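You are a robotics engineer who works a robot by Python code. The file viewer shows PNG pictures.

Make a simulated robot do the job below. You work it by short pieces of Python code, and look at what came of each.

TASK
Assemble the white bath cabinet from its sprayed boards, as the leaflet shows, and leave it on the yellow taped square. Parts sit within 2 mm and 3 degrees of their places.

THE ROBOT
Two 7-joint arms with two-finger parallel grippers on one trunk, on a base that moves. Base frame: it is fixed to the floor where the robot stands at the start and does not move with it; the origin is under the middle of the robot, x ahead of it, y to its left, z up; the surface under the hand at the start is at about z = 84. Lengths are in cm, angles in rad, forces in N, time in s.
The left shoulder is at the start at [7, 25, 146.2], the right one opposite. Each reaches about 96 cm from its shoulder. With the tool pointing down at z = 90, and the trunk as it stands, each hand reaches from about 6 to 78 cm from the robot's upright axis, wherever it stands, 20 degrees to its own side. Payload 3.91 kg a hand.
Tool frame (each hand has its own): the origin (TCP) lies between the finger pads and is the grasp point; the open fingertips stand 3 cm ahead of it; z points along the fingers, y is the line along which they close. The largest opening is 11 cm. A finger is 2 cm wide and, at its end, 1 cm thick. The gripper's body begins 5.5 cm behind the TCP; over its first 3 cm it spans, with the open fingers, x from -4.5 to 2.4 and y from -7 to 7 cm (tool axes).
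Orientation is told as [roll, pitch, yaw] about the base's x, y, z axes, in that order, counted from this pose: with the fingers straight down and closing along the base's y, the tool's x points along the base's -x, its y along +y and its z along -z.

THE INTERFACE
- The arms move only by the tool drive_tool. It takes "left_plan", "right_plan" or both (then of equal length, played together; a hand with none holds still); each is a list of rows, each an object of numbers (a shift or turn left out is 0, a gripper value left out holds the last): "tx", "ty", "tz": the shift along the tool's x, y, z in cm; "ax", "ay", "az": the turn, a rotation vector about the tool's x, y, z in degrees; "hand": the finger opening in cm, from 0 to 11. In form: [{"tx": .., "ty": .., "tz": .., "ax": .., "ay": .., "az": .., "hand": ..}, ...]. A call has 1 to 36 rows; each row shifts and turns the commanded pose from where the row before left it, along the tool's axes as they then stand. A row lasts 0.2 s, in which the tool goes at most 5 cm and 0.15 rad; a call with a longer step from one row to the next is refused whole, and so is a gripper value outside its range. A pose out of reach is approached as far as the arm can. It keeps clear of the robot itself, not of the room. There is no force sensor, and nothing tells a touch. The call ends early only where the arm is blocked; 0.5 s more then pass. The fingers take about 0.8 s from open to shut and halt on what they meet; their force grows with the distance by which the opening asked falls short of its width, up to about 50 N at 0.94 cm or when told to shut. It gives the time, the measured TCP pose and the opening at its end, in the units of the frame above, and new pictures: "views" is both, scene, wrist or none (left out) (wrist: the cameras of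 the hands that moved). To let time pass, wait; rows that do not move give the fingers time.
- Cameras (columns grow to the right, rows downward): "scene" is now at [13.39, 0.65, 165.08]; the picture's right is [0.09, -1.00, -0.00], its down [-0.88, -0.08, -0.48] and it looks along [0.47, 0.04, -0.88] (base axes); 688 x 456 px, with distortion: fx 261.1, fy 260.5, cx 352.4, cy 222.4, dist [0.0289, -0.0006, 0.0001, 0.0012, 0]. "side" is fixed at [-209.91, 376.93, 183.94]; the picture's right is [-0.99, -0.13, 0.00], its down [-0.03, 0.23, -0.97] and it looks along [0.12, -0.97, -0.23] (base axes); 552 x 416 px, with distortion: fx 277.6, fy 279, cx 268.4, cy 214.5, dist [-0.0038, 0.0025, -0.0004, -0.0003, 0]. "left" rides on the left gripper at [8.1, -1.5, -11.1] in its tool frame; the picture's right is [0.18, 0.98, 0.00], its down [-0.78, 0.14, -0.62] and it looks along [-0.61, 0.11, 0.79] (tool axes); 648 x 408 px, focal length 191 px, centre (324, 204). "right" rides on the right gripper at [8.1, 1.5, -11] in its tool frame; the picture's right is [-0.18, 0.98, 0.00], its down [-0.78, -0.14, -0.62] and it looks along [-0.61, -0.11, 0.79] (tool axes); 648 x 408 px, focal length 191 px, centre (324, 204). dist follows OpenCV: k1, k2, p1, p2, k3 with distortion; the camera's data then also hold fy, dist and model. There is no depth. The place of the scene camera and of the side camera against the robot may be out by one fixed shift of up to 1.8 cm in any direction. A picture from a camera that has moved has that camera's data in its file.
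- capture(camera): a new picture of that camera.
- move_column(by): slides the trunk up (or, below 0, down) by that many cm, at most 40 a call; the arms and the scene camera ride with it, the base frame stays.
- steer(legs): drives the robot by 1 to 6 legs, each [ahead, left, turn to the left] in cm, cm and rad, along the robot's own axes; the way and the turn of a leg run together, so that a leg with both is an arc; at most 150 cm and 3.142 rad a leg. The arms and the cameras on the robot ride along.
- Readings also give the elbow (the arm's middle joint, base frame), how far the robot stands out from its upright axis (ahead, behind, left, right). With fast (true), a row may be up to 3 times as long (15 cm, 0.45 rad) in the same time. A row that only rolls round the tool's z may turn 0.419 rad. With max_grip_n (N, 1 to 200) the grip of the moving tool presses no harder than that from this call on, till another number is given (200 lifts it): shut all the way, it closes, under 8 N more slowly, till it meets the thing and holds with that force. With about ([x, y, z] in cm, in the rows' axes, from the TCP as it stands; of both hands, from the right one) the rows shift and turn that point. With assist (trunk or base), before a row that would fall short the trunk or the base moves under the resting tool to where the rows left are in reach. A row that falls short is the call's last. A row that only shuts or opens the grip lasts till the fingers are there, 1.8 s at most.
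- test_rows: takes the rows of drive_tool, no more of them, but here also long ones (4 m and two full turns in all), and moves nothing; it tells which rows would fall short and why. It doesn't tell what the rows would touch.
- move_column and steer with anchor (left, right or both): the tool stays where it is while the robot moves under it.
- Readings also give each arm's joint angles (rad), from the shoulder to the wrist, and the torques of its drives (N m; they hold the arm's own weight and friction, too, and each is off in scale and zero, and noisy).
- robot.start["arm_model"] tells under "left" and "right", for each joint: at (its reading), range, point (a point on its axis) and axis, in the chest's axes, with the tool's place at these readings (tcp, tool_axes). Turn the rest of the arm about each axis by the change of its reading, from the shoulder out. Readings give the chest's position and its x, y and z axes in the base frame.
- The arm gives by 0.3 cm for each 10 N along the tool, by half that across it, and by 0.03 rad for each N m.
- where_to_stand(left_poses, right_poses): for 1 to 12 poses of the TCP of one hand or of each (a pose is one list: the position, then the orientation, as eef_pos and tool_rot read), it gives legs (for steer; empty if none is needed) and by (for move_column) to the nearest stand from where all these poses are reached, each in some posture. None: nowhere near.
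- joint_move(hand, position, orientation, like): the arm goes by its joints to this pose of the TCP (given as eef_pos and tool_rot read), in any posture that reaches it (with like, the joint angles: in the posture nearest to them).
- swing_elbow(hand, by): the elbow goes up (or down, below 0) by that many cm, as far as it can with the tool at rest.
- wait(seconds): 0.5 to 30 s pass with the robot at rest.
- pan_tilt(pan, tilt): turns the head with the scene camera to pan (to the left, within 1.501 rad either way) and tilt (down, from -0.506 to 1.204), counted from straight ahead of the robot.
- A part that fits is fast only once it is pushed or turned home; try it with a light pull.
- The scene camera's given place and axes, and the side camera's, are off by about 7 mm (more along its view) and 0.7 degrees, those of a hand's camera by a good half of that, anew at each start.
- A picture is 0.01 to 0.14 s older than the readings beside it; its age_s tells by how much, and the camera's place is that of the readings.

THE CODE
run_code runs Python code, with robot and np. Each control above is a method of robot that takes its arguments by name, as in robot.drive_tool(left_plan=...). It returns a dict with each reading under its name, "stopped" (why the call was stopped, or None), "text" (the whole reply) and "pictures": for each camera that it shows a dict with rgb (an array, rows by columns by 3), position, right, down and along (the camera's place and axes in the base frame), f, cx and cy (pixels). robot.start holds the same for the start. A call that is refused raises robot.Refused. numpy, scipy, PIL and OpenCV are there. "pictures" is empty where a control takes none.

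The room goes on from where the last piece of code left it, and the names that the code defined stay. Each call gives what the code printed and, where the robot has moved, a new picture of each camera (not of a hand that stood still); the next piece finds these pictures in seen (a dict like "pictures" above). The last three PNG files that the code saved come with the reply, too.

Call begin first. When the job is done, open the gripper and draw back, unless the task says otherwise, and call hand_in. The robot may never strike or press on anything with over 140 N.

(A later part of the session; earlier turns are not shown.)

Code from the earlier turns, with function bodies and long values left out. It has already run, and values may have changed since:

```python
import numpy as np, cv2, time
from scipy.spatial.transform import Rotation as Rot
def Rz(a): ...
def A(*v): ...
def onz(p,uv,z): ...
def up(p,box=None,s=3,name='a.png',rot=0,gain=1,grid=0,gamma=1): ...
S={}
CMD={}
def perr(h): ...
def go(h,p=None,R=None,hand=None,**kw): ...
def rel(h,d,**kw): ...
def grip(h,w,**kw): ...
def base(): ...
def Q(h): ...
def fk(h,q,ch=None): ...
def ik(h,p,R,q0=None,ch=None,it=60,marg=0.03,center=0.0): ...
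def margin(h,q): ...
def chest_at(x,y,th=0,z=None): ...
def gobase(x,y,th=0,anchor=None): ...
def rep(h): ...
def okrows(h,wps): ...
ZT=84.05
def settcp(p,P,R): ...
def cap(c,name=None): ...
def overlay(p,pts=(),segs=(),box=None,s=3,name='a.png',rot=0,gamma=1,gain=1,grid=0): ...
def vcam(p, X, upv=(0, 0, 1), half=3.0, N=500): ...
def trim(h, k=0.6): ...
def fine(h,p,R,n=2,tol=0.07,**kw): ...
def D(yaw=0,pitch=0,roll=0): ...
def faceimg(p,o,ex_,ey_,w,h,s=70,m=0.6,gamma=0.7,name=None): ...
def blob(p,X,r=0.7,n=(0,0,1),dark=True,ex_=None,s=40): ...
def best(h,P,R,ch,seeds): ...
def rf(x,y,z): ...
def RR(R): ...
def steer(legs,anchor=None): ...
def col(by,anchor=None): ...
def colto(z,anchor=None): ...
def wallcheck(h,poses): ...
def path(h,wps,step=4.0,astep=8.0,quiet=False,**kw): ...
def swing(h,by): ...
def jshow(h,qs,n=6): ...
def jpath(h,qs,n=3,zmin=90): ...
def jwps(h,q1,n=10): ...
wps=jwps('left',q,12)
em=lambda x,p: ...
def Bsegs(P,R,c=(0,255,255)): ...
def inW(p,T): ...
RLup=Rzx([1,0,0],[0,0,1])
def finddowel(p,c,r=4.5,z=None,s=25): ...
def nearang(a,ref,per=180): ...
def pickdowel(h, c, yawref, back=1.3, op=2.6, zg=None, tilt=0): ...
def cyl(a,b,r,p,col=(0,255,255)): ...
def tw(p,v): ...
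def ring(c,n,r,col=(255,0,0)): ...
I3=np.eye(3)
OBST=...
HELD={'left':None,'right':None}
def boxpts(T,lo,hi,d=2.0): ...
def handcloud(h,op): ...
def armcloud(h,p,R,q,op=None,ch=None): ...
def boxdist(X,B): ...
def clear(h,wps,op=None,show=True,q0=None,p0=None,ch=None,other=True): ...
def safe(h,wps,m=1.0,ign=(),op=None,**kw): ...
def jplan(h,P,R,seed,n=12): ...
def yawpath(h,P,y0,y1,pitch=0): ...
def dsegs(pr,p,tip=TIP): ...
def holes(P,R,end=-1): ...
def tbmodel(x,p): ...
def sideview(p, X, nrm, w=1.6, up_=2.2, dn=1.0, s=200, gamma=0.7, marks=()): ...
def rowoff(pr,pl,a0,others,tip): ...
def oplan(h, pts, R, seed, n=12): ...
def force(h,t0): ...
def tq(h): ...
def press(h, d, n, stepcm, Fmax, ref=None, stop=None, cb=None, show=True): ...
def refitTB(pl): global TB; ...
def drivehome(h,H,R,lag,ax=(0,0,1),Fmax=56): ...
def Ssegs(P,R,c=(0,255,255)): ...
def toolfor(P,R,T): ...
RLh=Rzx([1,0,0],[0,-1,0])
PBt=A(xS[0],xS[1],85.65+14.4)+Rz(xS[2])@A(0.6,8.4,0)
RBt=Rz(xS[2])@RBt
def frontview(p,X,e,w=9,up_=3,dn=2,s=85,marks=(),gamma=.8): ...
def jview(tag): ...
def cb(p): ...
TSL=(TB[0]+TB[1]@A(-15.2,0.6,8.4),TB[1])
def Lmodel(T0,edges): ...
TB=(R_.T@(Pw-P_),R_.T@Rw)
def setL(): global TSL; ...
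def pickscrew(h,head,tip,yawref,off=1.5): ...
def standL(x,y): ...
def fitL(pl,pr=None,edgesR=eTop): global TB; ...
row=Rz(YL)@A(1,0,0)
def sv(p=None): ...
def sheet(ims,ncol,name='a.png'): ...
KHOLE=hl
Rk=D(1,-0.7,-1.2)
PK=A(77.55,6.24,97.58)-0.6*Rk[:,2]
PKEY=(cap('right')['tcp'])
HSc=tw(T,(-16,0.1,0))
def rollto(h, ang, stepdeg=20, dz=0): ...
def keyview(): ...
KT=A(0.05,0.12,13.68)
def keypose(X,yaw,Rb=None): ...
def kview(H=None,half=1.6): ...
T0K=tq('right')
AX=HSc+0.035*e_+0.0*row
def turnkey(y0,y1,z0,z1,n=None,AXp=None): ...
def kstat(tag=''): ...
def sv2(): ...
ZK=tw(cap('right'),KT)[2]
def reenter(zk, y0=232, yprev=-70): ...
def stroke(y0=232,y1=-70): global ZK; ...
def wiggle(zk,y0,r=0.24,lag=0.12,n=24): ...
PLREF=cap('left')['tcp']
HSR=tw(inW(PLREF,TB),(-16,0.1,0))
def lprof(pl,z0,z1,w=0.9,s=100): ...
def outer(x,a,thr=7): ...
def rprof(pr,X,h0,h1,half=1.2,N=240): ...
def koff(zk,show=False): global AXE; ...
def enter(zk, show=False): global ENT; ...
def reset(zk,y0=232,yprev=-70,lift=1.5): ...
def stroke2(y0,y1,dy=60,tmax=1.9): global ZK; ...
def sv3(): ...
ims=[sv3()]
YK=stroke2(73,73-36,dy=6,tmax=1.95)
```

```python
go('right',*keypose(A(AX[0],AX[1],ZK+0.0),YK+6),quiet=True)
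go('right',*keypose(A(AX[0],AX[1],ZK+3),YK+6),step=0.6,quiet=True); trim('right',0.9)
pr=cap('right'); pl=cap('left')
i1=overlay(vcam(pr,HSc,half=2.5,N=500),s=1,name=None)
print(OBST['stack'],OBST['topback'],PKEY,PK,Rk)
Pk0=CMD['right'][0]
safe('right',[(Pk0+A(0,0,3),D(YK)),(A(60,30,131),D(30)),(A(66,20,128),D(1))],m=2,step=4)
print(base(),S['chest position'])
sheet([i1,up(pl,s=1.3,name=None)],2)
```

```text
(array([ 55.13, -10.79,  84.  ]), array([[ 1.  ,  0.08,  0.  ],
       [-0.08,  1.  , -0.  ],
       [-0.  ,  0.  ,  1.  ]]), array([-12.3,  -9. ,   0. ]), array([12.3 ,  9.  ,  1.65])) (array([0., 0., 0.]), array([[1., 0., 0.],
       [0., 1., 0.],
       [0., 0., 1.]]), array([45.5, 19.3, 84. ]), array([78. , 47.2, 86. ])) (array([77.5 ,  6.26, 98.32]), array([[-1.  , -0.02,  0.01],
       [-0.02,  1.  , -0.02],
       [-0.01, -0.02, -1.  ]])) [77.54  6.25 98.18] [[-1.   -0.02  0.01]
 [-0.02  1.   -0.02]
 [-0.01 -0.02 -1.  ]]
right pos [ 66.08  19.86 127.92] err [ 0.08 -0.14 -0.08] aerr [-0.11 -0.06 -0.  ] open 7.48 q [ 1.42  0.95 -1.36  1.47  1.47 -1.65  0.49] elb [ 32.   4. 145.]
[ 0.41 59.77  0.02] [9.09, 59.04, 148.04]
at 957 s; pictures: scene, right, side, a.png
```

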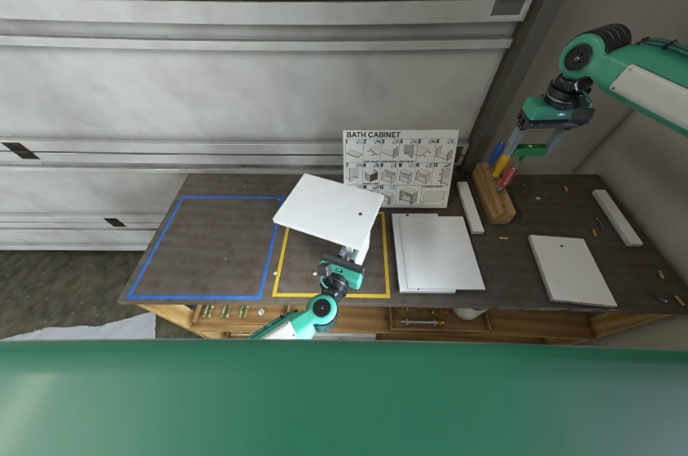

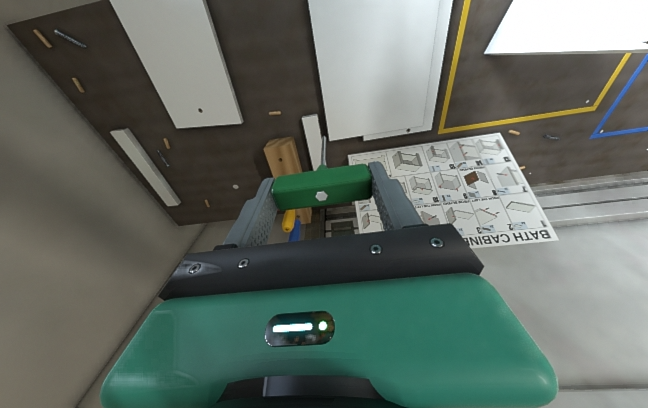

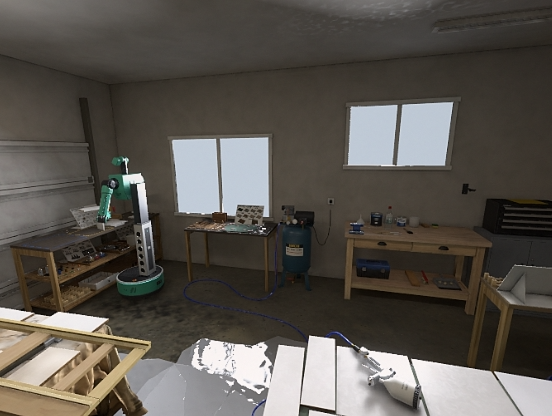

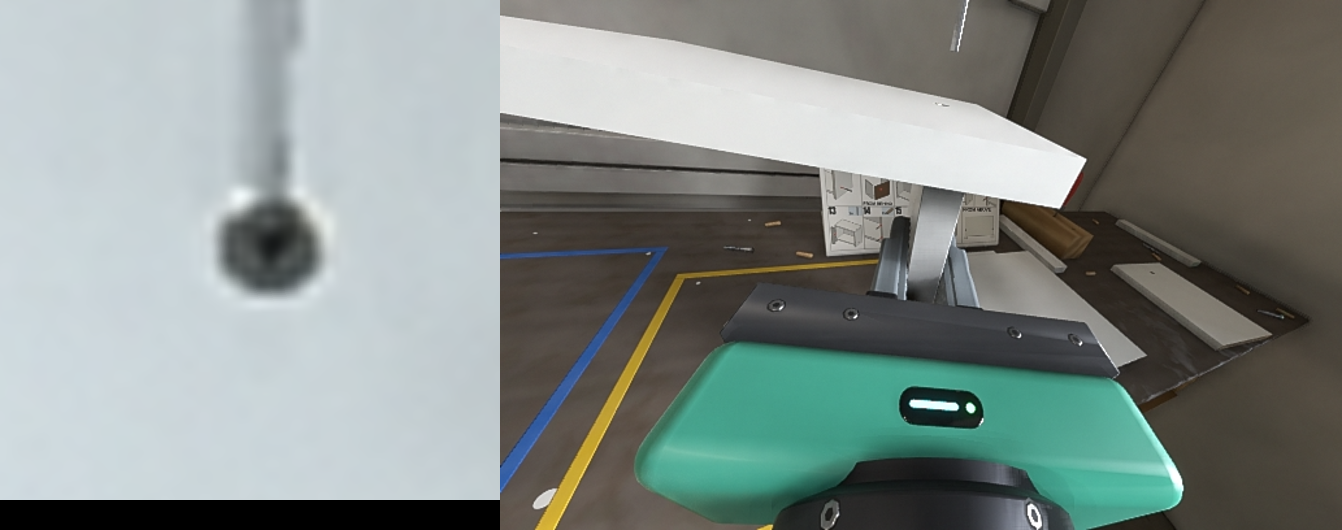

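```python
rel('left',(0,0,2.5),step=0.6,quiet=True); trim('left',0.9)
colto(133,'left'); gobase(6,55,0,'left'); rep('left'); rep('right')
pr=None
P,R=KHOLE+A(-3,0,2.5)-Rk@KT,Rk
safe('right',[(P+A(0,0,3),R),(P,R)],m=0.8,quiet=True,step=3); pr=cap('right')
v=vcam(pr,KHOLE,half=3,N=700); overlay(v,segs=ring(KHOLE,(0,0,1),.4),pts=[tw(pr,KT)],s=1,gamma=.7)
print(blob(pr,KHOLE,0.8))
```

```text
chest z 133.0
baseW [ 6.19 55.09  0.54]
left pos [ 49.56  62.33 109.52] err [0. 0. 0.] aerr [0. 0. 0.] open 1.57 q [ 0.05  0.58 -0.94  2.41  2.31  0.87  1.08] elb [ 16. 101.  99.]
right pos [ 71.67  15.42 112.97] err [0. 0. 0.] aerr [0. 0. 0.] open 7.48 q [ 1.43  0.95 -1.38  1.47  1.48 -1.64  0.5 ] elb [ 38.  -1. 130.]
(array([77.72,  6.16, 90.98]), np.float64(0.9937587342434837))
at 965 s; pictures: scene, right, left, side, a.png
```

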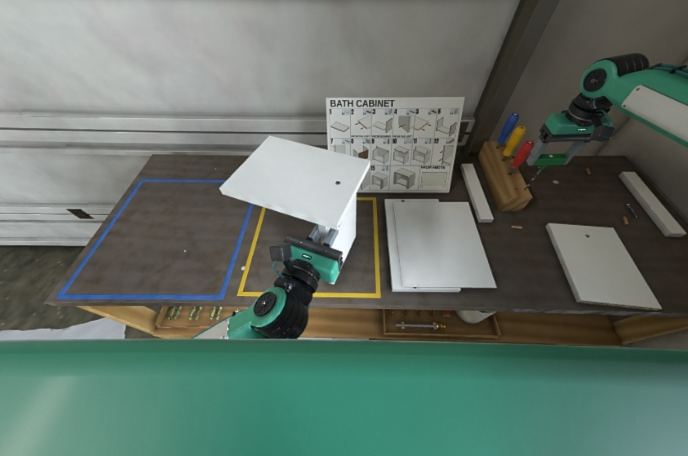

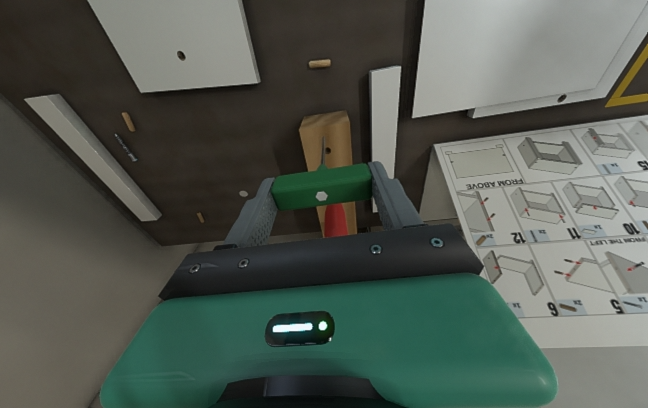

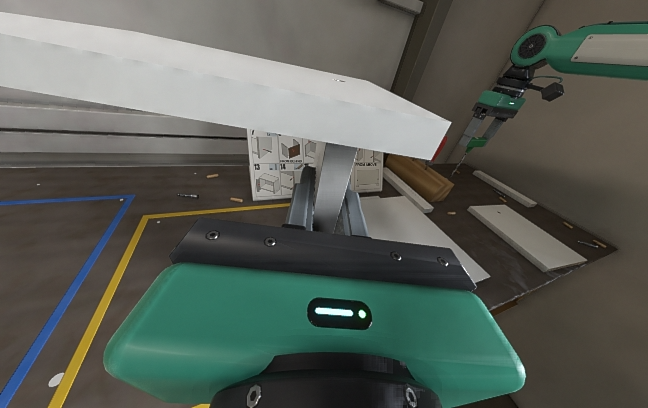

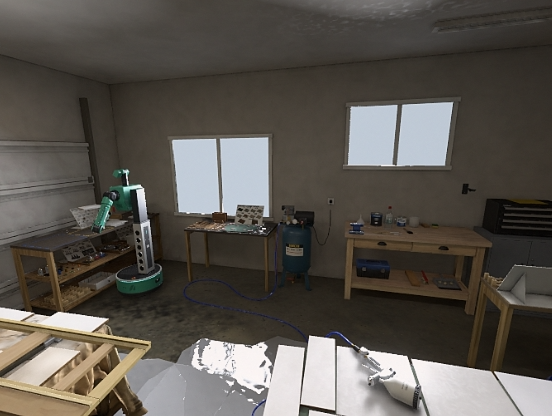

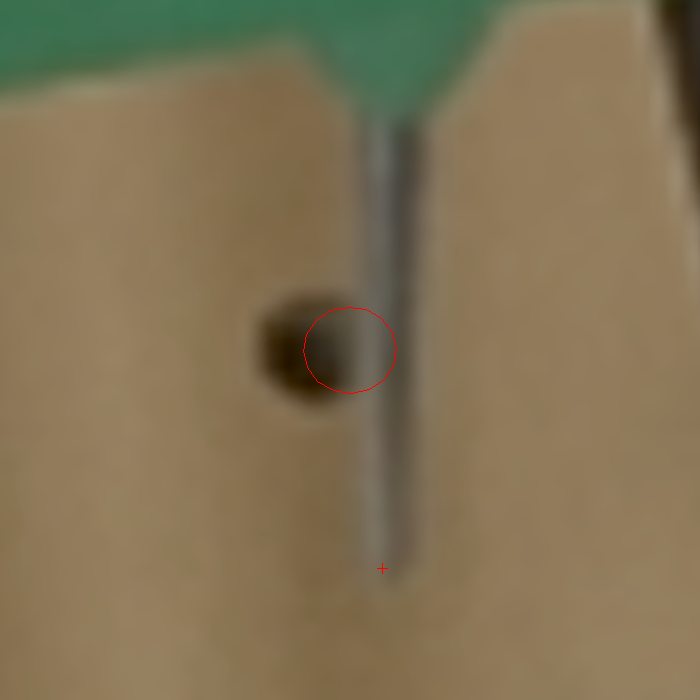

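```python
KHOLE=A(77.70,6.22,90.98)
pr=fine('right',KHOLE+A(0,0,0.6)-Rk@KT,Rk,step=1.5)
v=vcam(pr,KHOLE,half=2,N=500); overlay(v,segs=ring(KHOLE,(0,0,1),.5),pts=[tw(pr,KT)],s=1,gamma=.7)
print(tw(PKEY,KT))
```

```text
right fine [ 77.6    6.37 105.25] e [ 0.02 -0.02 -0.01] [-0.11  0.08  0.09]
[77.62  6.09 84.64]
at 968 s; pictures: scene, right, side, a.png
```

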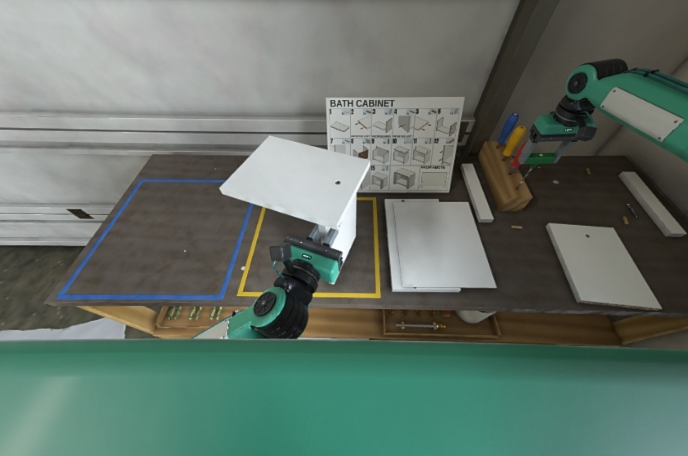

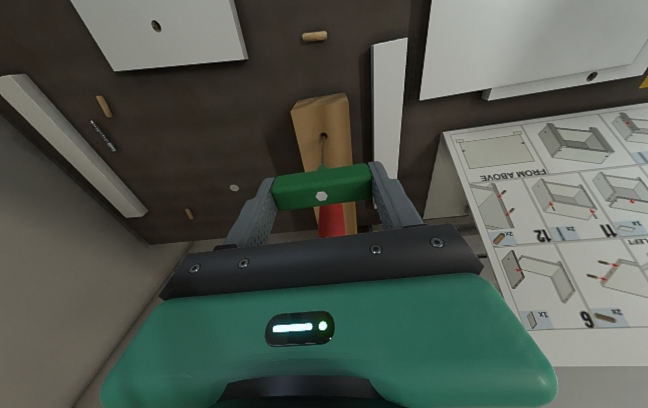

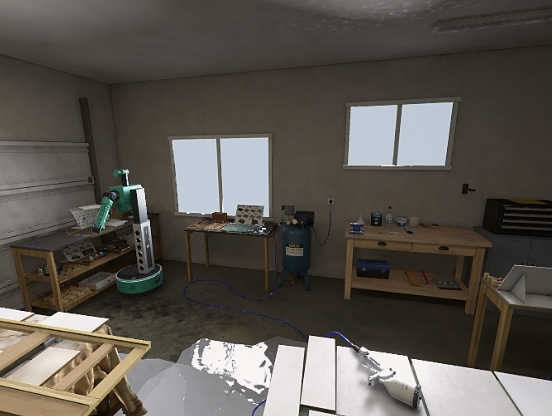

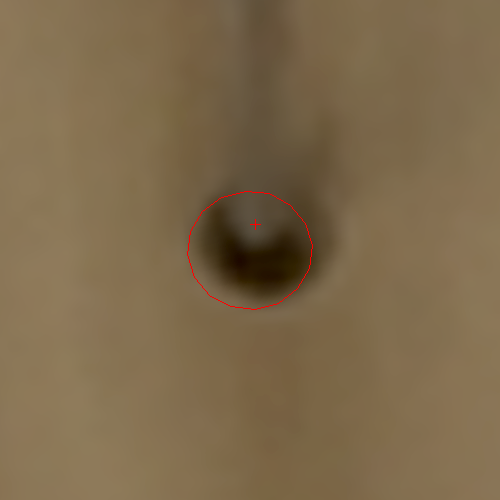

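```python
def keyback():
    rel('right',(0.05,-0.1,0),quiet=True)
    log=press('right',(0,0,-1),3,0.5,8)
    assert log[-1][0]>1.1
    go('right',PKEY[0]+A(0.03,0,0.5),Rk,step=1.2,quiet=True)
    log=press('right',(0,0,-1),4,0.22,5)
    rel('right',(0,0,max(0,log[-1][1]-0.1)),quiet=True); p=cap('right'); print(p['tcp'][0]-PKEY[0])
    grip('right',9.5); rel('right',(0,0,9),step=2,quiet=True)
    HELD['right']=None; OBST['key']=(A(0,0,0),I3,A(76,2,92),A(79.5,10.5,98.8))
    return cap('right')
KEYHELD=HELD['right']
p=keyback(); up(p,s=2)
```

```text
press (travel,lag,N) [(0.53, -0.03, -1), (1.0, -0.0, 0), (1.6, -0.1, -2)]
press (travel,lag,N) [(0.01, 0.21, -1), (0.12, 0.32, 1), (0.17, 0.49, 3), (0.17, 0.71, 11)]
[-0.04  0.03  0.29]
right opening 9.5
at 978 s; pictures: scene, right, side, a.png
```

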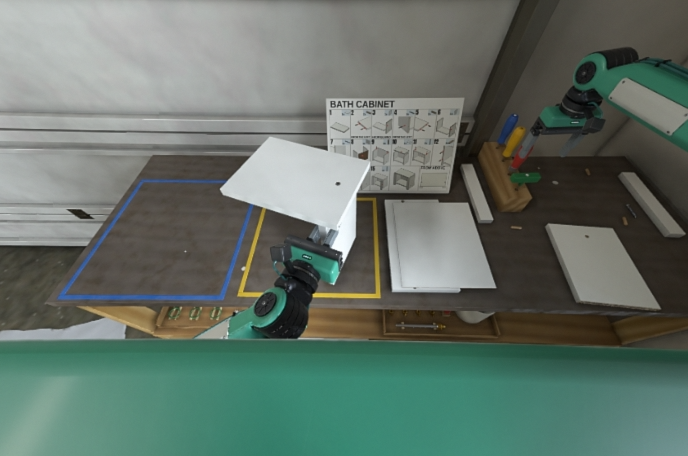

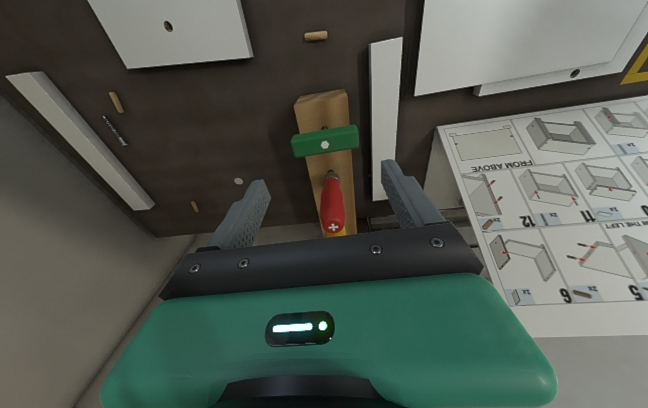

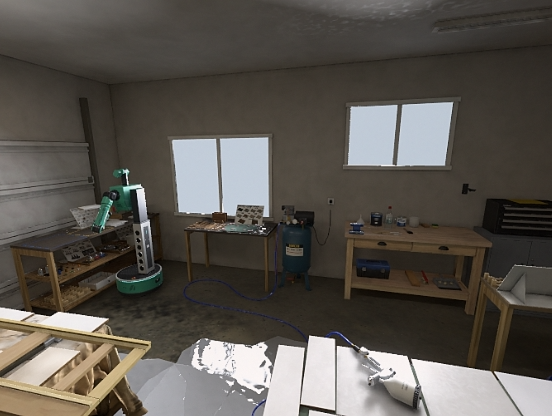

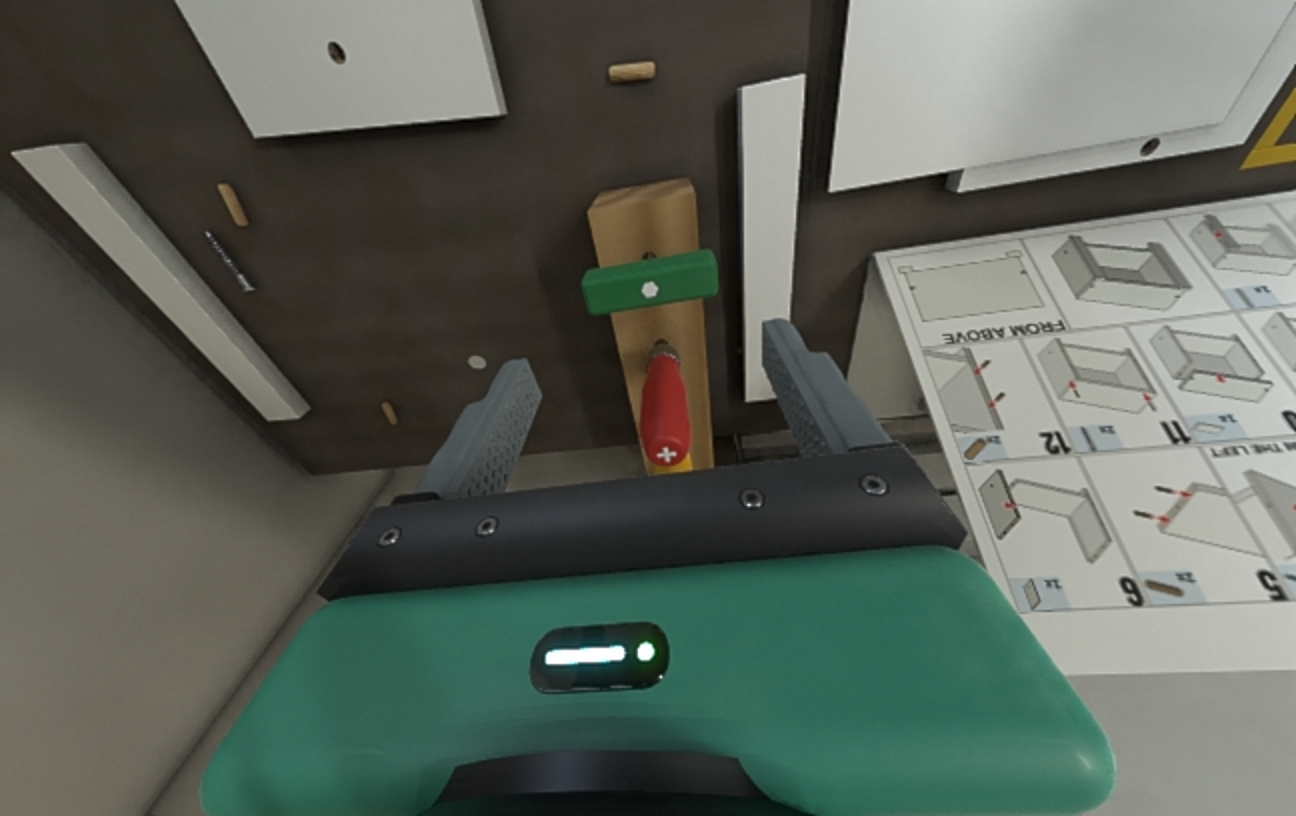

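```python
safe('right',[(A(70,8,112),Rk),(A(50,15,118),D(0))],m=1.5,quiet=True)
print(TB, PBt, RBt)
def Lpose(x,y,yaw):
    # left side flat on the bench, B upright, centre of B over (x,y); yaw 0: back edge towards the robot
    R=Rz(yaw)@np.c_[A(0,0,1),A(-1,0,0),A(0,-1,0)]; return A(x,y,ZT+1.6+14.4),R
for yaw in(0,-20):
    Pl,Rl_=toolfor(*Lpose(55,95,yaw),TB); print(yaw,Pl,Rl_[:,2],Rl_[:,0])
    for bx,by in[(-25,75),(-15,75),(-15,90),(-5,90),(-5,100),(-15,100)]:
        for cz in(125,135):
            ch=chest_at(bx,by,0,cz); q0=Q('left').copy(); q0[6]-=np.pi
            m,q=best('left',Pl,Rl_,ch,[q0]); print('  ',bx,by,cz,round(m,2),q, None if q is None else np.round(fk('left',q,ch)[2][3]))
```

```text
(array([-9.14, -0.01,  5.86]), array([[-1.  ,  0.01, -0.01],
       [ 0.01, -0.  , -1.  ],
       [-0.01, -1.  ,  0.  ]])) [ 52.83  76.53 100.05] [[ 0. -1. -0.]
 [ 0.  0. -1.]
 [ 1.  0.  0.]]
0 [49.06 95.08 90.96] [ 1.   -0.   -0.01] [-0.01  0.01 -1.  ]
   -25 75 125 0.65 [ 0.45  0.44 -0.75  1.5   2.21  0.63 -1.6 ] [ -1. 116.  93.]
   -25 75 135 0.62 [ 0.32  0.22 -0.49  1.22  1.58  0.39 -1.22] [ -4. 108.  98.]
   -15 75 125 0.67 [ 0.27  0.56 -0.77  1.79  2.19  0.77 -1.62] [  3. 120.  92.]
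   -15 75 135 0.7 [ 0.08  0.3  -0.5   1.53  1.69  0.47 -1.37] [ -3. 111.  97.]
   -15 90 125 0.61 [ 0.29  0.21 -0.82  1.67  2.07  0.84 -1.78] [  5. 122.  88.]
   -15 90 135 0.53 [ 0.22  0.13 -0.77  1.4   1.73  0.72 -1.45] [  2. 119.  97.]
   -5 90 125 0.62 [ 0.1   0.26 -0.86  1.89  1.97  0.93 -1.81] [  7. 124.  86.]
   -5 90 135 0.6 [ 0.02  0.2  -0.81  1.63  1.67  0.8  -1.49] [  4. 121.  96.]
   -5 100 125 0.47 [ 0.18  0.06 -0.98  1.72  1.89  1.02 -1.81] [ 10. 126.  86.]
   -5 100 135 0.44 [ 0.14  0.04 -0.98  1.46  1.68  0.96 -1.5 ] [  9. 125.  96.]
   -15 100 125 0.43 [ 0.37  0.02 -0.93  1.5   1.99  0.94 -1.75] [  8. 124.  88.]
   -15 100 135 0.39 [ 0.34 -0.01 -0.95  1.22  1.75  0.89 -1.42] [  7. 123.  98.]
-20 [49.44 97.11 90.96] [ 0.94 -0.34 -0.01] [-0.01  0.01 -1.  ]
   -25 75 125 0.96 [ 0.56  0.65 -0.91  1.45  1.9   0.28 -1.05] [  1. 123.  98.]
   -25 75 135 0.41 [ 0.28  0.    0.09  1.17  1.76 -0.45 -1.82] [ -5. 100.  97.]
   -15 75 125 0.76 [ 0.44  0.82 -0.98  1.76  2.02  0.47 -1.16] [  5. 128. 100.]
   -15 75 135 0.93 [ 0.16  0.53 -0.61  1.49  1.11  0.24 -0.56] [ -1. 119. 101.]
   -15 90 125 0.65 [ 0.53  0.54 -1.12  1.72  2.21  0.65 -1.48] [ 11. 134.  95.]
   -15 90 135 0.64 [ 0.19  0.24 -0.65  1.45  1.5   0.26 -1.19] [  1. 123.  97.]
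   -5 90 125 0.56 [ 0.33  0.6  -1.1   1.95  2.14  0.75 -1.57] [ 14. 136.  93.]
   -5 90 135 0.74 [-0.    0.34 -0.71  1.69  1.59  0.37 -1.31] [  4. 127.  97.]
   -5 100 125 0.67 [ 0.33  0.34 -1.11  1.84  2.14  0.79 -1.73] [ 15. 137.  89.]
   -5 100 135 0.6 [ 0.11  0.2  -0.89  1.58  1.67  0.53 -1.44] [  8. 131.  96.]
   -15 100 125 0.66 [ 0.5   0.29 -1.09  1.61  2.21  0.68 -1.64] [ 12. 135.  92.]
   -15 100 135 0.54 [ 0.3   0.13 -0.86  1.34  1.66  0.45 -1.31] [  5. 129.  97.]
at 981 s; pictures: scene, right, side
```

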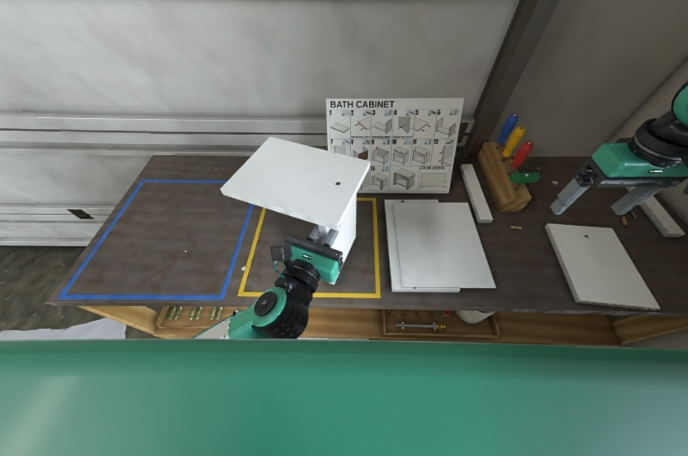

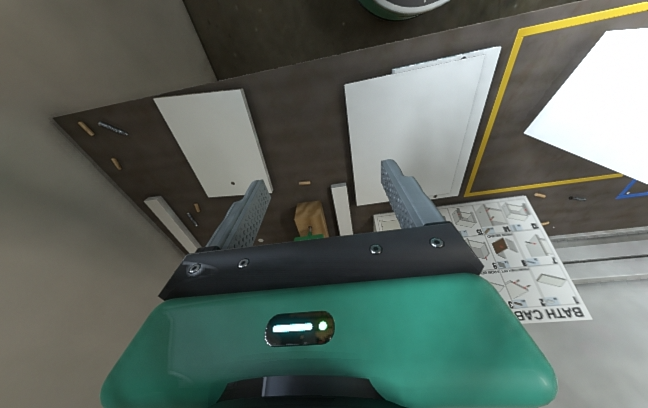

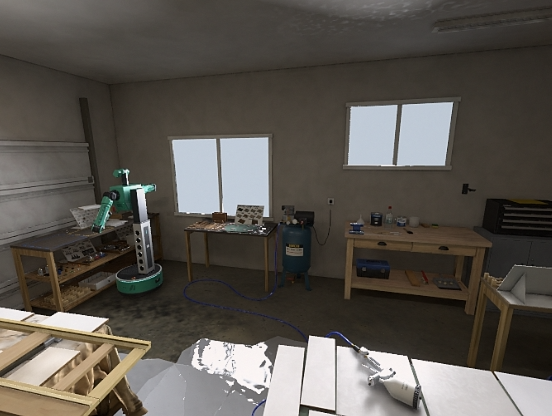

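```python
safe('right',[(rf(42,-32,130),D(0))],m=2,quiet=True)
safe('left',[(CMD['left'][0]+A(0,0,8),CMD['left'][1])],m=1.5,quiet=True,step=2)
gobase(-10,92,0); rep('left'); rep('right')
Pl0,Rl0=CMD['left']
Pl,Rl_=toolfor(*Lpose(53,98,-10),TB)
Pm=A(42,100,116)
wps=[(Pm,Rz(-10)@RLup),(Pm,Rz(-10)@RLh),(Pm,Rl_)]
clear('left',wps); print(okrows('left',wps))
```

```text
UNSAFE {} left hand would fall short: row 1 (row 1: joint 4 at its end (1 is at the shoulder); short by 2.2 cm and 0.0 rad; the last pose is in reach with the trunk moved by 5.0 cm; with assist the robot looks for a place from which the rows are in reach)
Traceback (most recent call last):
  File "code125", line 2, in <module>
    safe('left',[(CMD['left'][0]+A(0,0,8),CMD['left'][1])],m=1.5,quiet=True,step=2)
    ~~~~^^^^^^^^^^^^^^^^^^^^^^^^^^^^^^^^^^^^^^^^^^^^^^^^^^^^^^^^^^^^^^^^^^^^^^^^^^^
RuntimeError: unsafe
at 982 s; pictures: scene, right, side
```

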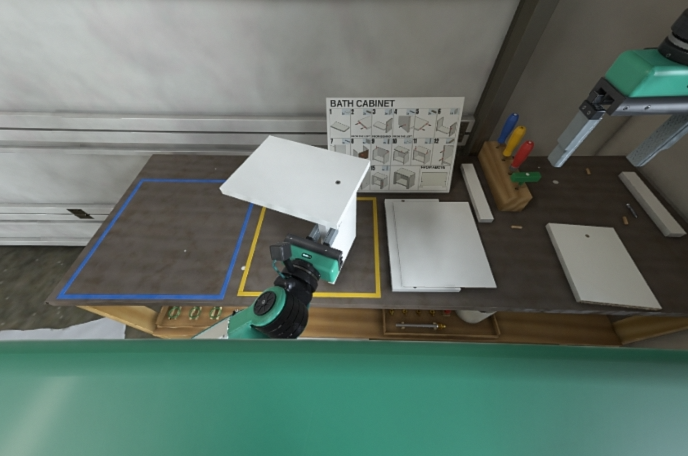

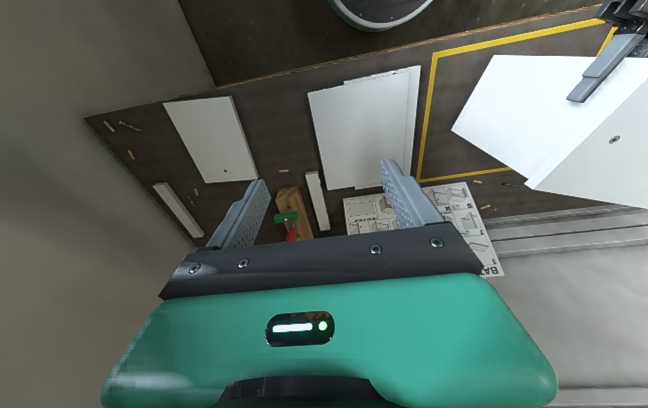

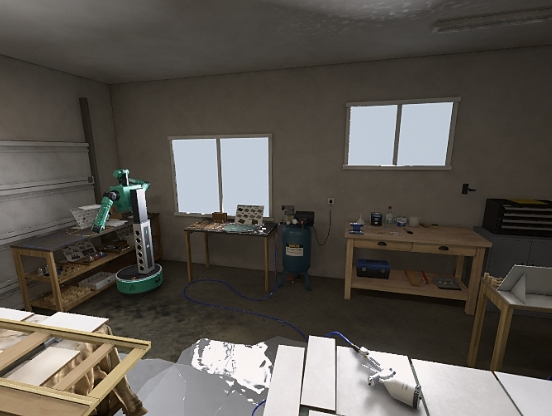

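```python
col(7)
gobase(-10,92,0); rep('left'); rep('right')
Pl,Rl_=toolfor(*Lpose(53,98,-10),TB)
Pm=A(44,102,116)
wps=[(Pm,Rz(-10)@RLup),(Pm,Rz(-10)@RLh),(Pm,Rl_)]
clear('left',wps); print(okrows('left',wps))
```

```text
chest z 140.07
baseW [-9.95 92.05  0.71]
left pos [ 33.43  99.43 116.48] err [0. 0. 0.] aerr [0. 0. 0.] open 1.57 q [ 0.06  0.58 -0.94  2.4   2.31  0.87  1.09] elb [ -0. 137. 106.]
right pos [ 32.89  60.43 137.19] err [0. 0. 0.] aerr [0. 0. 0.] open 9.5 q [ 1.68  1.18 -1.19  2.19  1.9  -1.93  1.08] elb [ 15.  31. 143.]
clear {} ikerr 0.00 marg 0.17 q [ 0.92  0.71 -1.63  2.19  2.45  1.33 -1.48]
(True, 'every row is in reach')
at 987 s; pictures: scene, right, left, side
```

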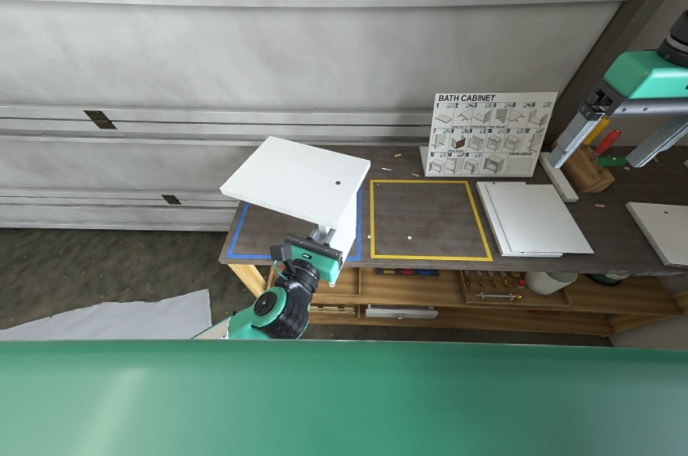

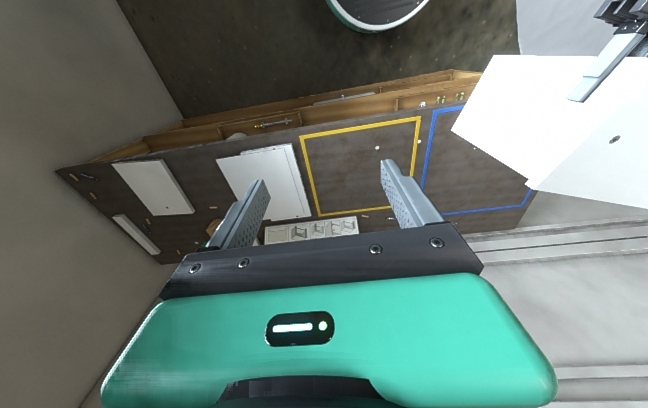

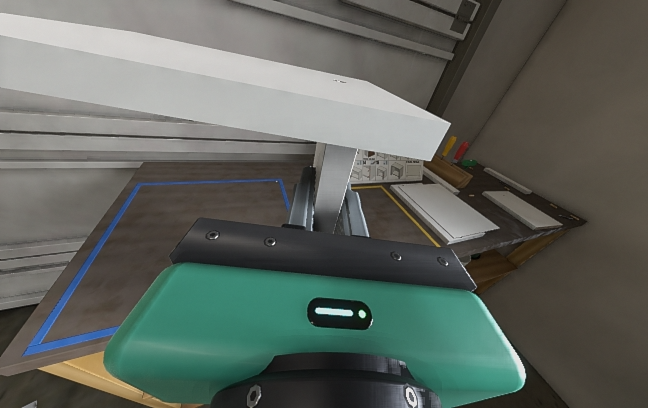

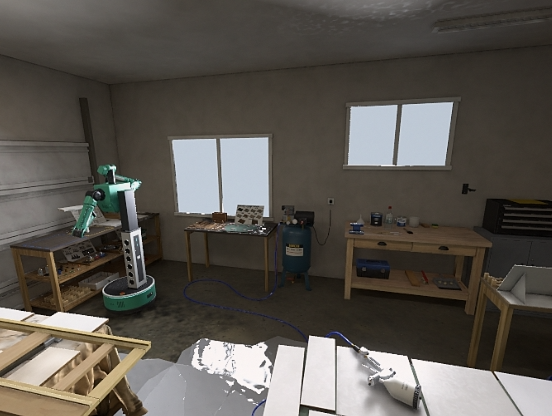

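```python
safe('left',wps,m=2,step=3,astep=5)
ps=cap('scene'); 
for uv in[(222,261),(240,200)]: print(onz(ps,uv,ZT))
safe('left',[(Pl+A(0,0,14),Rl_),(Pl+A(0,0,5),Rl_)],m=1.5,step=2.5)
pl=cap('left'); pr=cap('right')
Bw=inW(pl,TB); Sw=inW(pl,TSL)
sheet([overlay(pl,segs=Bsegs(*Bw)+Ssegs(*Sw),s=1.5,name=None,rot=180),overlay(pr,segs=Bsegs(*Bw)+Ssegs(*Sw),s=1.5,name=None)],2)
```

```text
left pos [ 44.12 101.98 115.92] err [ 0.12 -0.02 -0.08] aerr [-0.08  0.03  0.06] open 1.57 q [ 0.91  0.72 -1.62  2.2   2.44  1.34 -1.49] elb [ 21. 142. 121.]
[ 42.04 135.35  84.05]
[ 67.71 136.91  84.05]
left pos [47.28 99.16 95.78] err [ 0.12  0.05 -0.18] aerr [-0.12  0.05 -0.17] open 1.57 q [ 0.71  0.5  -1.71  1.63  2.13  1.22 -1.13] elb [ 20. 135. 113.]
at 997 s; pictures: scene, left, side, a.png
```

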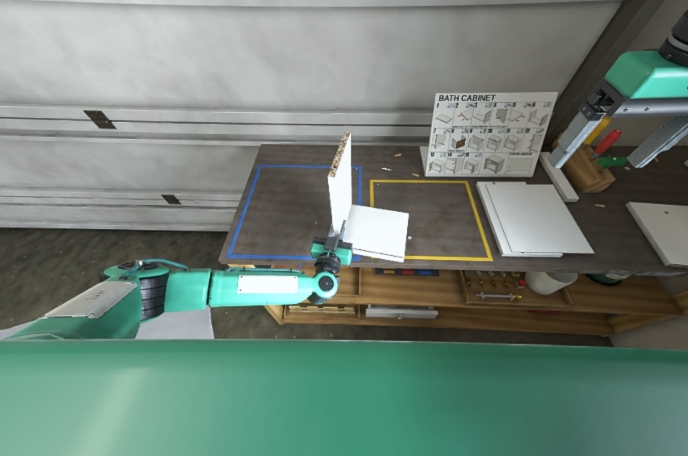

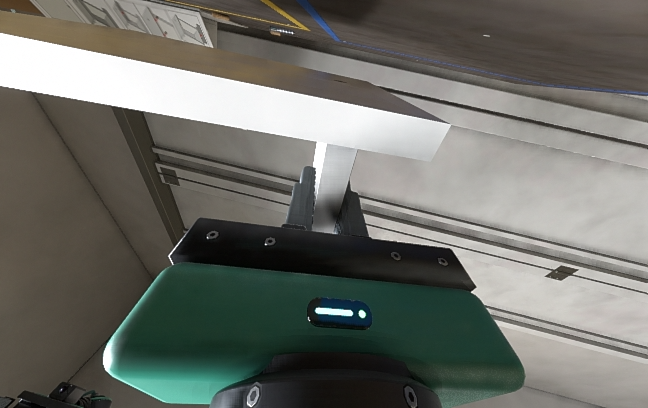

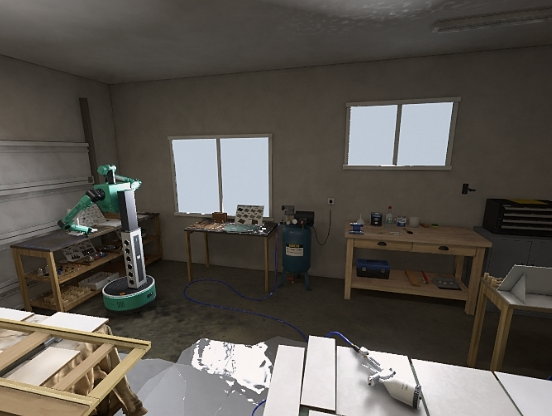

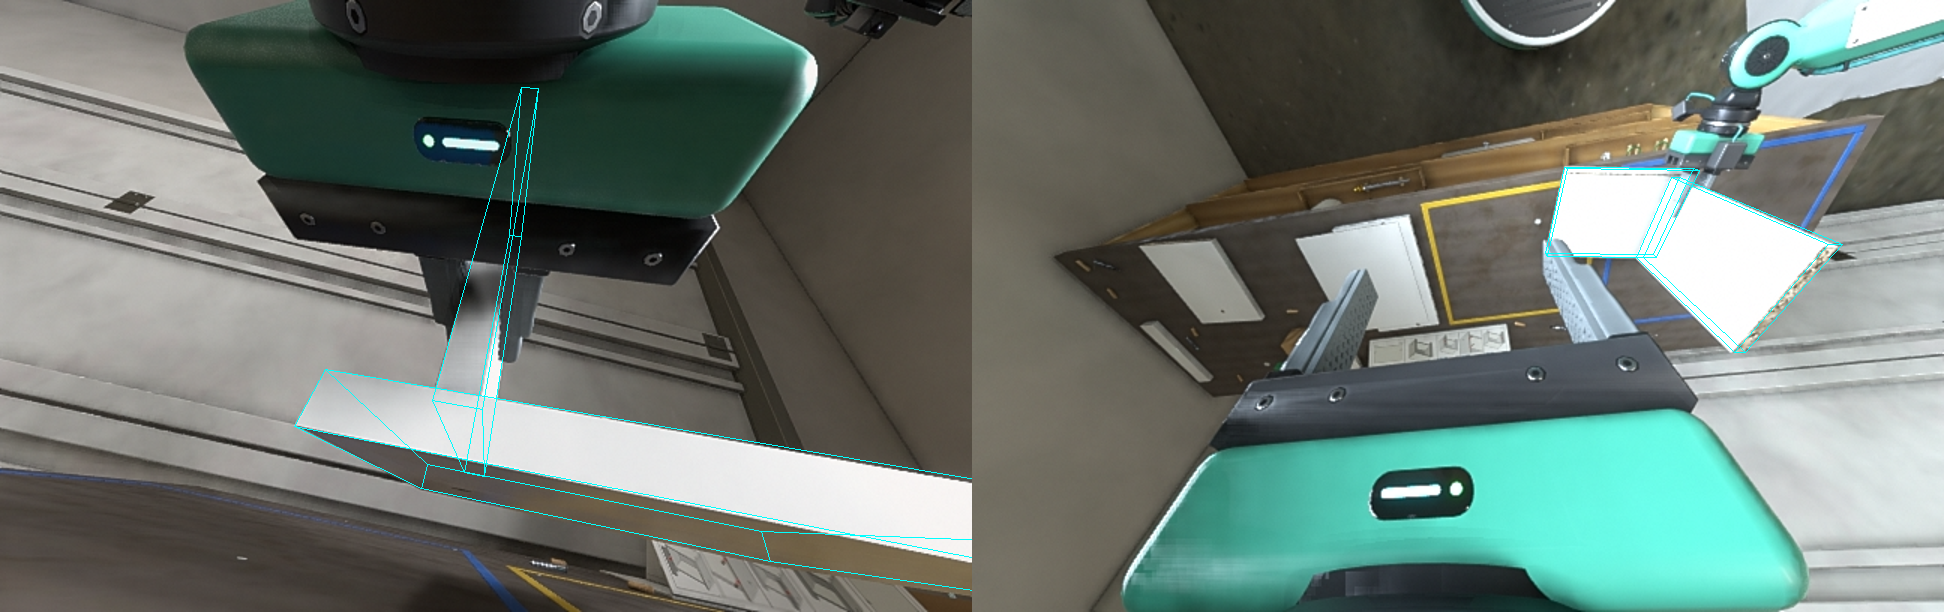

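```python
fine('left',Pl+A(0,0,0.7),Rl_,step=1.2)
log=press('left',(0,0,-1),6,0.22,7)
pl=cap('left'); Bw=inW(pl,TB); print(Bw[0],np.degrees(Rot.from_matrix(Bw[1]@Lpose(0,0,-10)[1].T).as_rotvec()))
TOPB=tw(Bw,(14.4,0,0)); print(TOPB)
for P,R in[(TOPB+A(0,0,7),D(-10)),(TOPB+A(0,0,-1.5),D(-10)),(A(54,102,116),D(90)),(A(54,102,113),D(180))]:
    q,e=ik('right',P,R,np.r_[1.4,0.4,-1.4,1.7,1.5,-1.7,1.4-np.radians(np.degrees(np.arctan2(-R[1,0],-R[0,0]))%360 if R[1,0]<=0.01 else -10)],center=0.4); print(q,e,margin('right',q).min())
clear('right',[(A(45,80,128),D(-5)),(TOPB+A(0,0,7),D(-10))])
```

```text
left fine [47.23 99.19 91.58] e [ 0.07  0.08 -0.08] [ 0.24 -0.13 -0.01]
press (travel,lag,N) [(0.12, 0.1, 0), (0.5, -0.06, 1), (0.49, 0.17, 3), (0.57, 0.31, 9)]
[ 52.93  98.11 100.13] [-0.49 -0.24  0.04]
[ 52.87  98.23 114.53]
[ 1.64  0.12 -1.65  1.31  1.65 -1.52  1.37] 6.33838887027251e-14 0.49164520086827324
[ 1.47  0.11 -1.64  1.28  1.5  -1.47  1.37] 8.531816413514039e-14 0.5156108190360954
[ 1.52  0.01 -1.63  1.16  1.55 -1.5  -0.41] 5.9177217970445e-14 0.4125546223869097
[ 1.47  0.01 -1.63  1.14  1.5  -1.48 -1.99] 1.2956919001458376e-13 0.40776232966292547
clear {'oheld': 5.2} ikerr 0.00 marg 0.10 q [ 1.51  0.12 -1.47  1.31  1.49 -1.65  1.37]
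at 1002 s; pictures: scene, left, side
```

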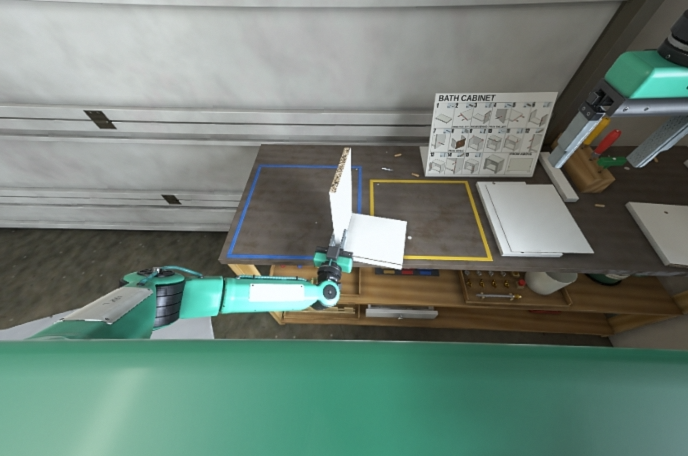

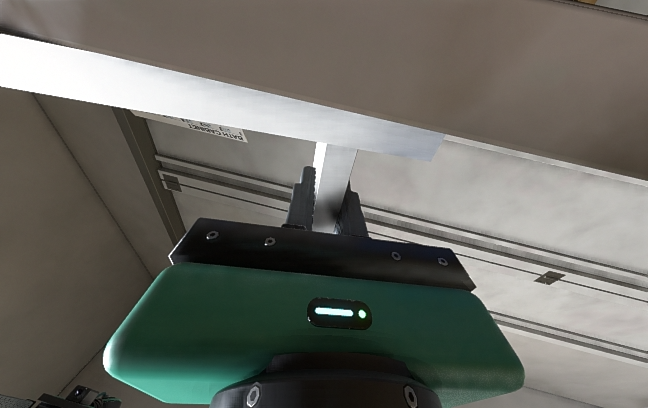

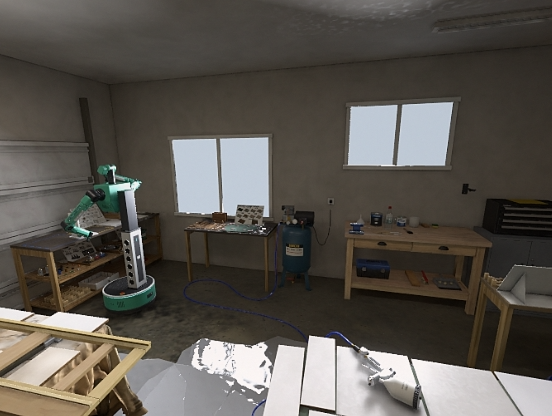

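```python
rel('left',(0,0,0.22),quiet=True); Bw=inW(cap('left'),TB); grip('left',4.5)
HELD['left']=None
def setLobst(Bw):
    OBST['B']=(Bw[0],Bw[1],A(-14.4,-8.4,-.8),A(14.4,8.4,.8)); OBST['SL']=(Bw[0],Bw[1],A(-16,-8.4,-3.83),A(-14.4,9.6,20.62))
go('left',CMD['left'][0]-10*CMD['left'][1][:,2],step=2,quiet=True); trim('left'); setLobst(Bw)
safe('left',[(A(28,106,100),CMD['left'][1])],m=1,quiet=True)
safe('right',[(A(45,80,128),D(-5)),(TOPB+A(0,0,7),D(-10))],m=2,quiet=True); grip('right',4.5)
pr=cap('right'); 
def Bholes(Bw): return holes(Bw[0],Bw[1],1)
overlay(pr,segs=Bsegs(*Bw)+Bholes(Bw),box=(200,0,450,250),s=4)
```

```text
left opening 4.47
right opening 4.54
at 1012 s; pictures: scene, right, left, side, a.png
```

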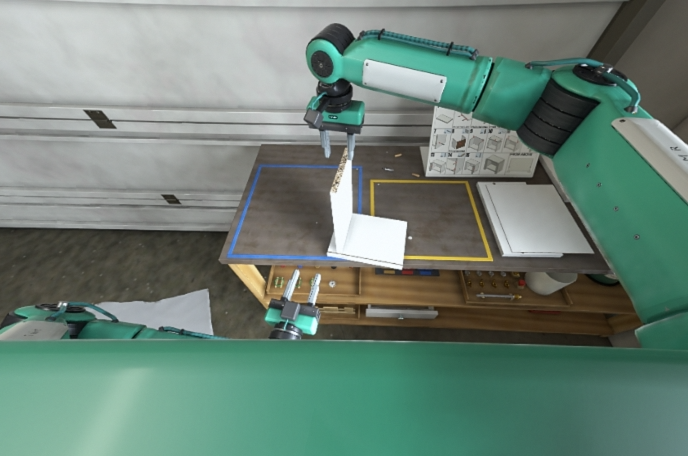

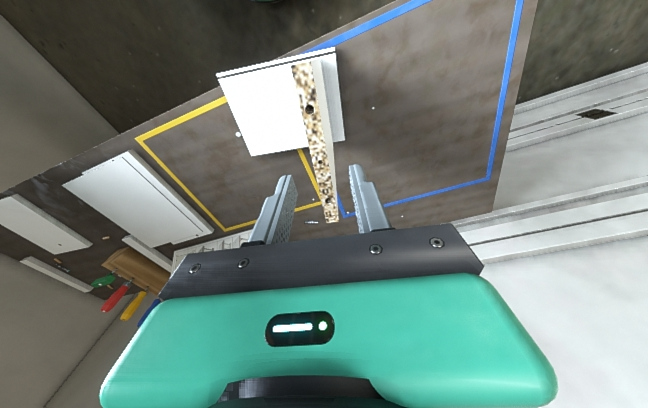

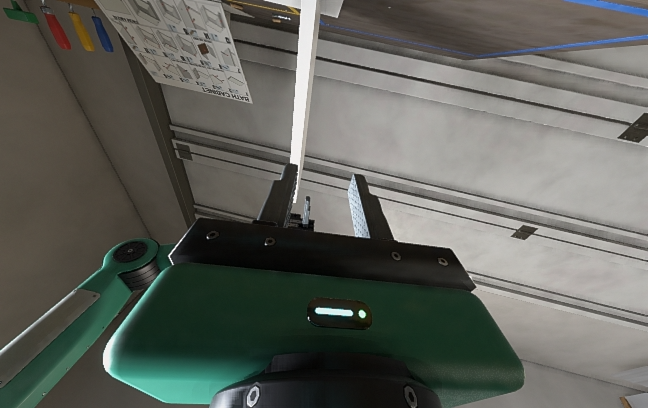

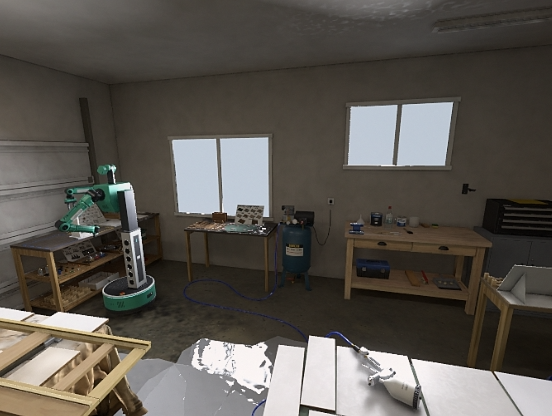

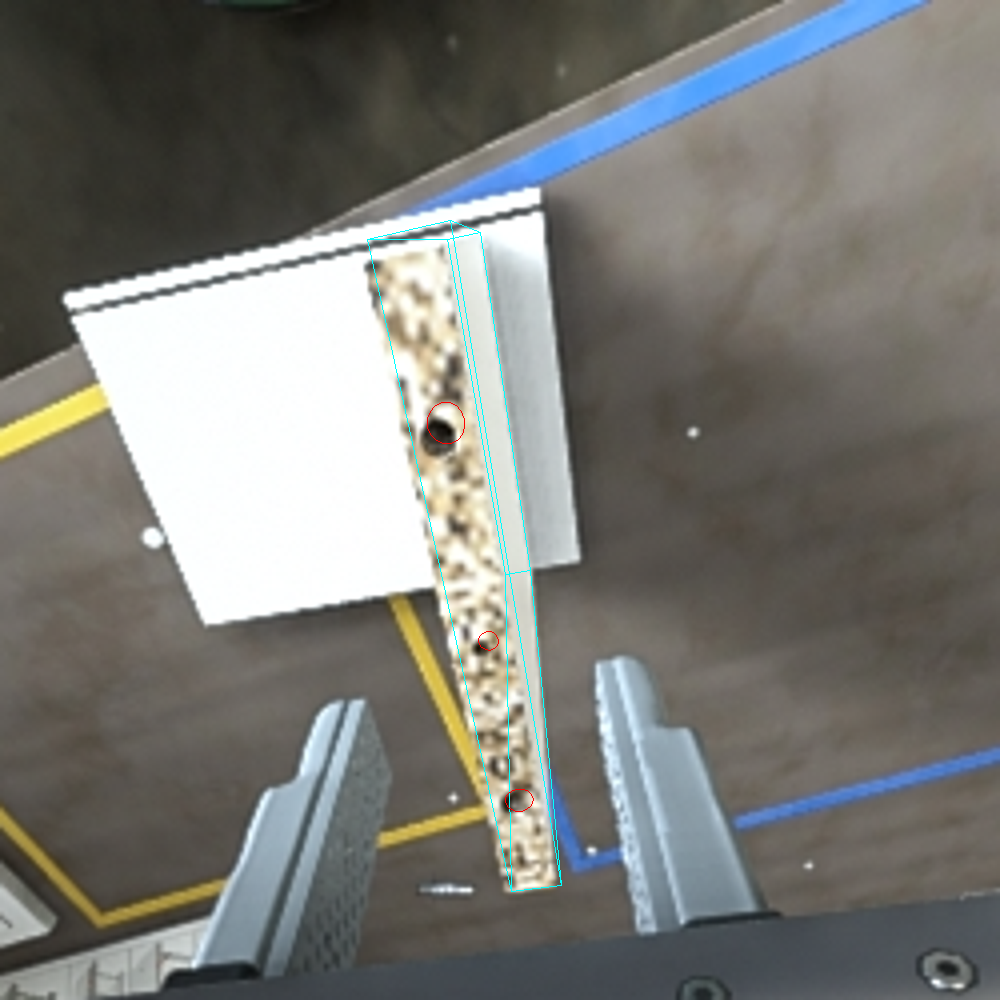

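```python
Pg=TOPB+A(0.1,-0.12,-1.6)
fine('right',Pg+A(0,0,5.5),D(-10),n=1); go('right',Pg,D(-10),step=1.5,quiet=True)
grip('right',0); pr=cap('right'); P_,R_=pr['tcp']
TBr=(R_.T@(Bw[0]+A(0.15,-0.12,0)-P_),R_.T@Bw[1]); print(TBr)
def Lpts(T): return np.vstack([boxpts(T,(-14.4,-8.4,-.8),(14.4,8.4,.8)),boxpts(T,(-16,-8.4,-3.83),(-14.4,9.6,20.62))])
HELD['right']=Lpts(TBr); del OBST['B'],OBST['SL']
go('right',Pg+A(0,0,3.5),D(-10),step=0.8); pr=cap('right')
overlay(pr,segs=Bsegs(*inW(pr,TBr))+Ssegs(*inW(pr,(TBr[0]+TBr[1]@A(-15.2,.6,8.4),TBr[1]))),box=(150,0,500,250),s=3)
wps=[(A(54,99,Pg[2]+3.5),D(50)),(A(54,101,Pg[2]+3.5),D(115)),(A(54,102,Pg[2]+3.5),D(180))]
clear('right',wps)
```

```text
right fine [ 52.9   98.05 118.38] e [-0.07 -0.07 -0.05] [ 0.21 -0.06  0.08]
right opening 1.6
(array([ 0.1 , -0.08, 12.87]), array([[ 0.01,  1.  ,  0.  ],
       [ 0.01,  0.  , -1.  ],
       [-1.  ,  0.01, -0.01]]))
right pos [ 53.    97.73 116.63] err [ 0.04 -0.38  0.2 ] aerr [ 0.06 -0.01  0.11] open 1.58 q [ 1.48  0.14 -1.55  1.33  1.48 -1.56  1.38] elb [ 37.  64. 137.]
clear {'held-bench': 3.4} ikerr 0.00 marg 0.42 q [ 1.51  0.02 -1.6   1.17  1.53 -1.51 -1.98]
at 1016 s; pictures: scene, right, side, a.png
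```

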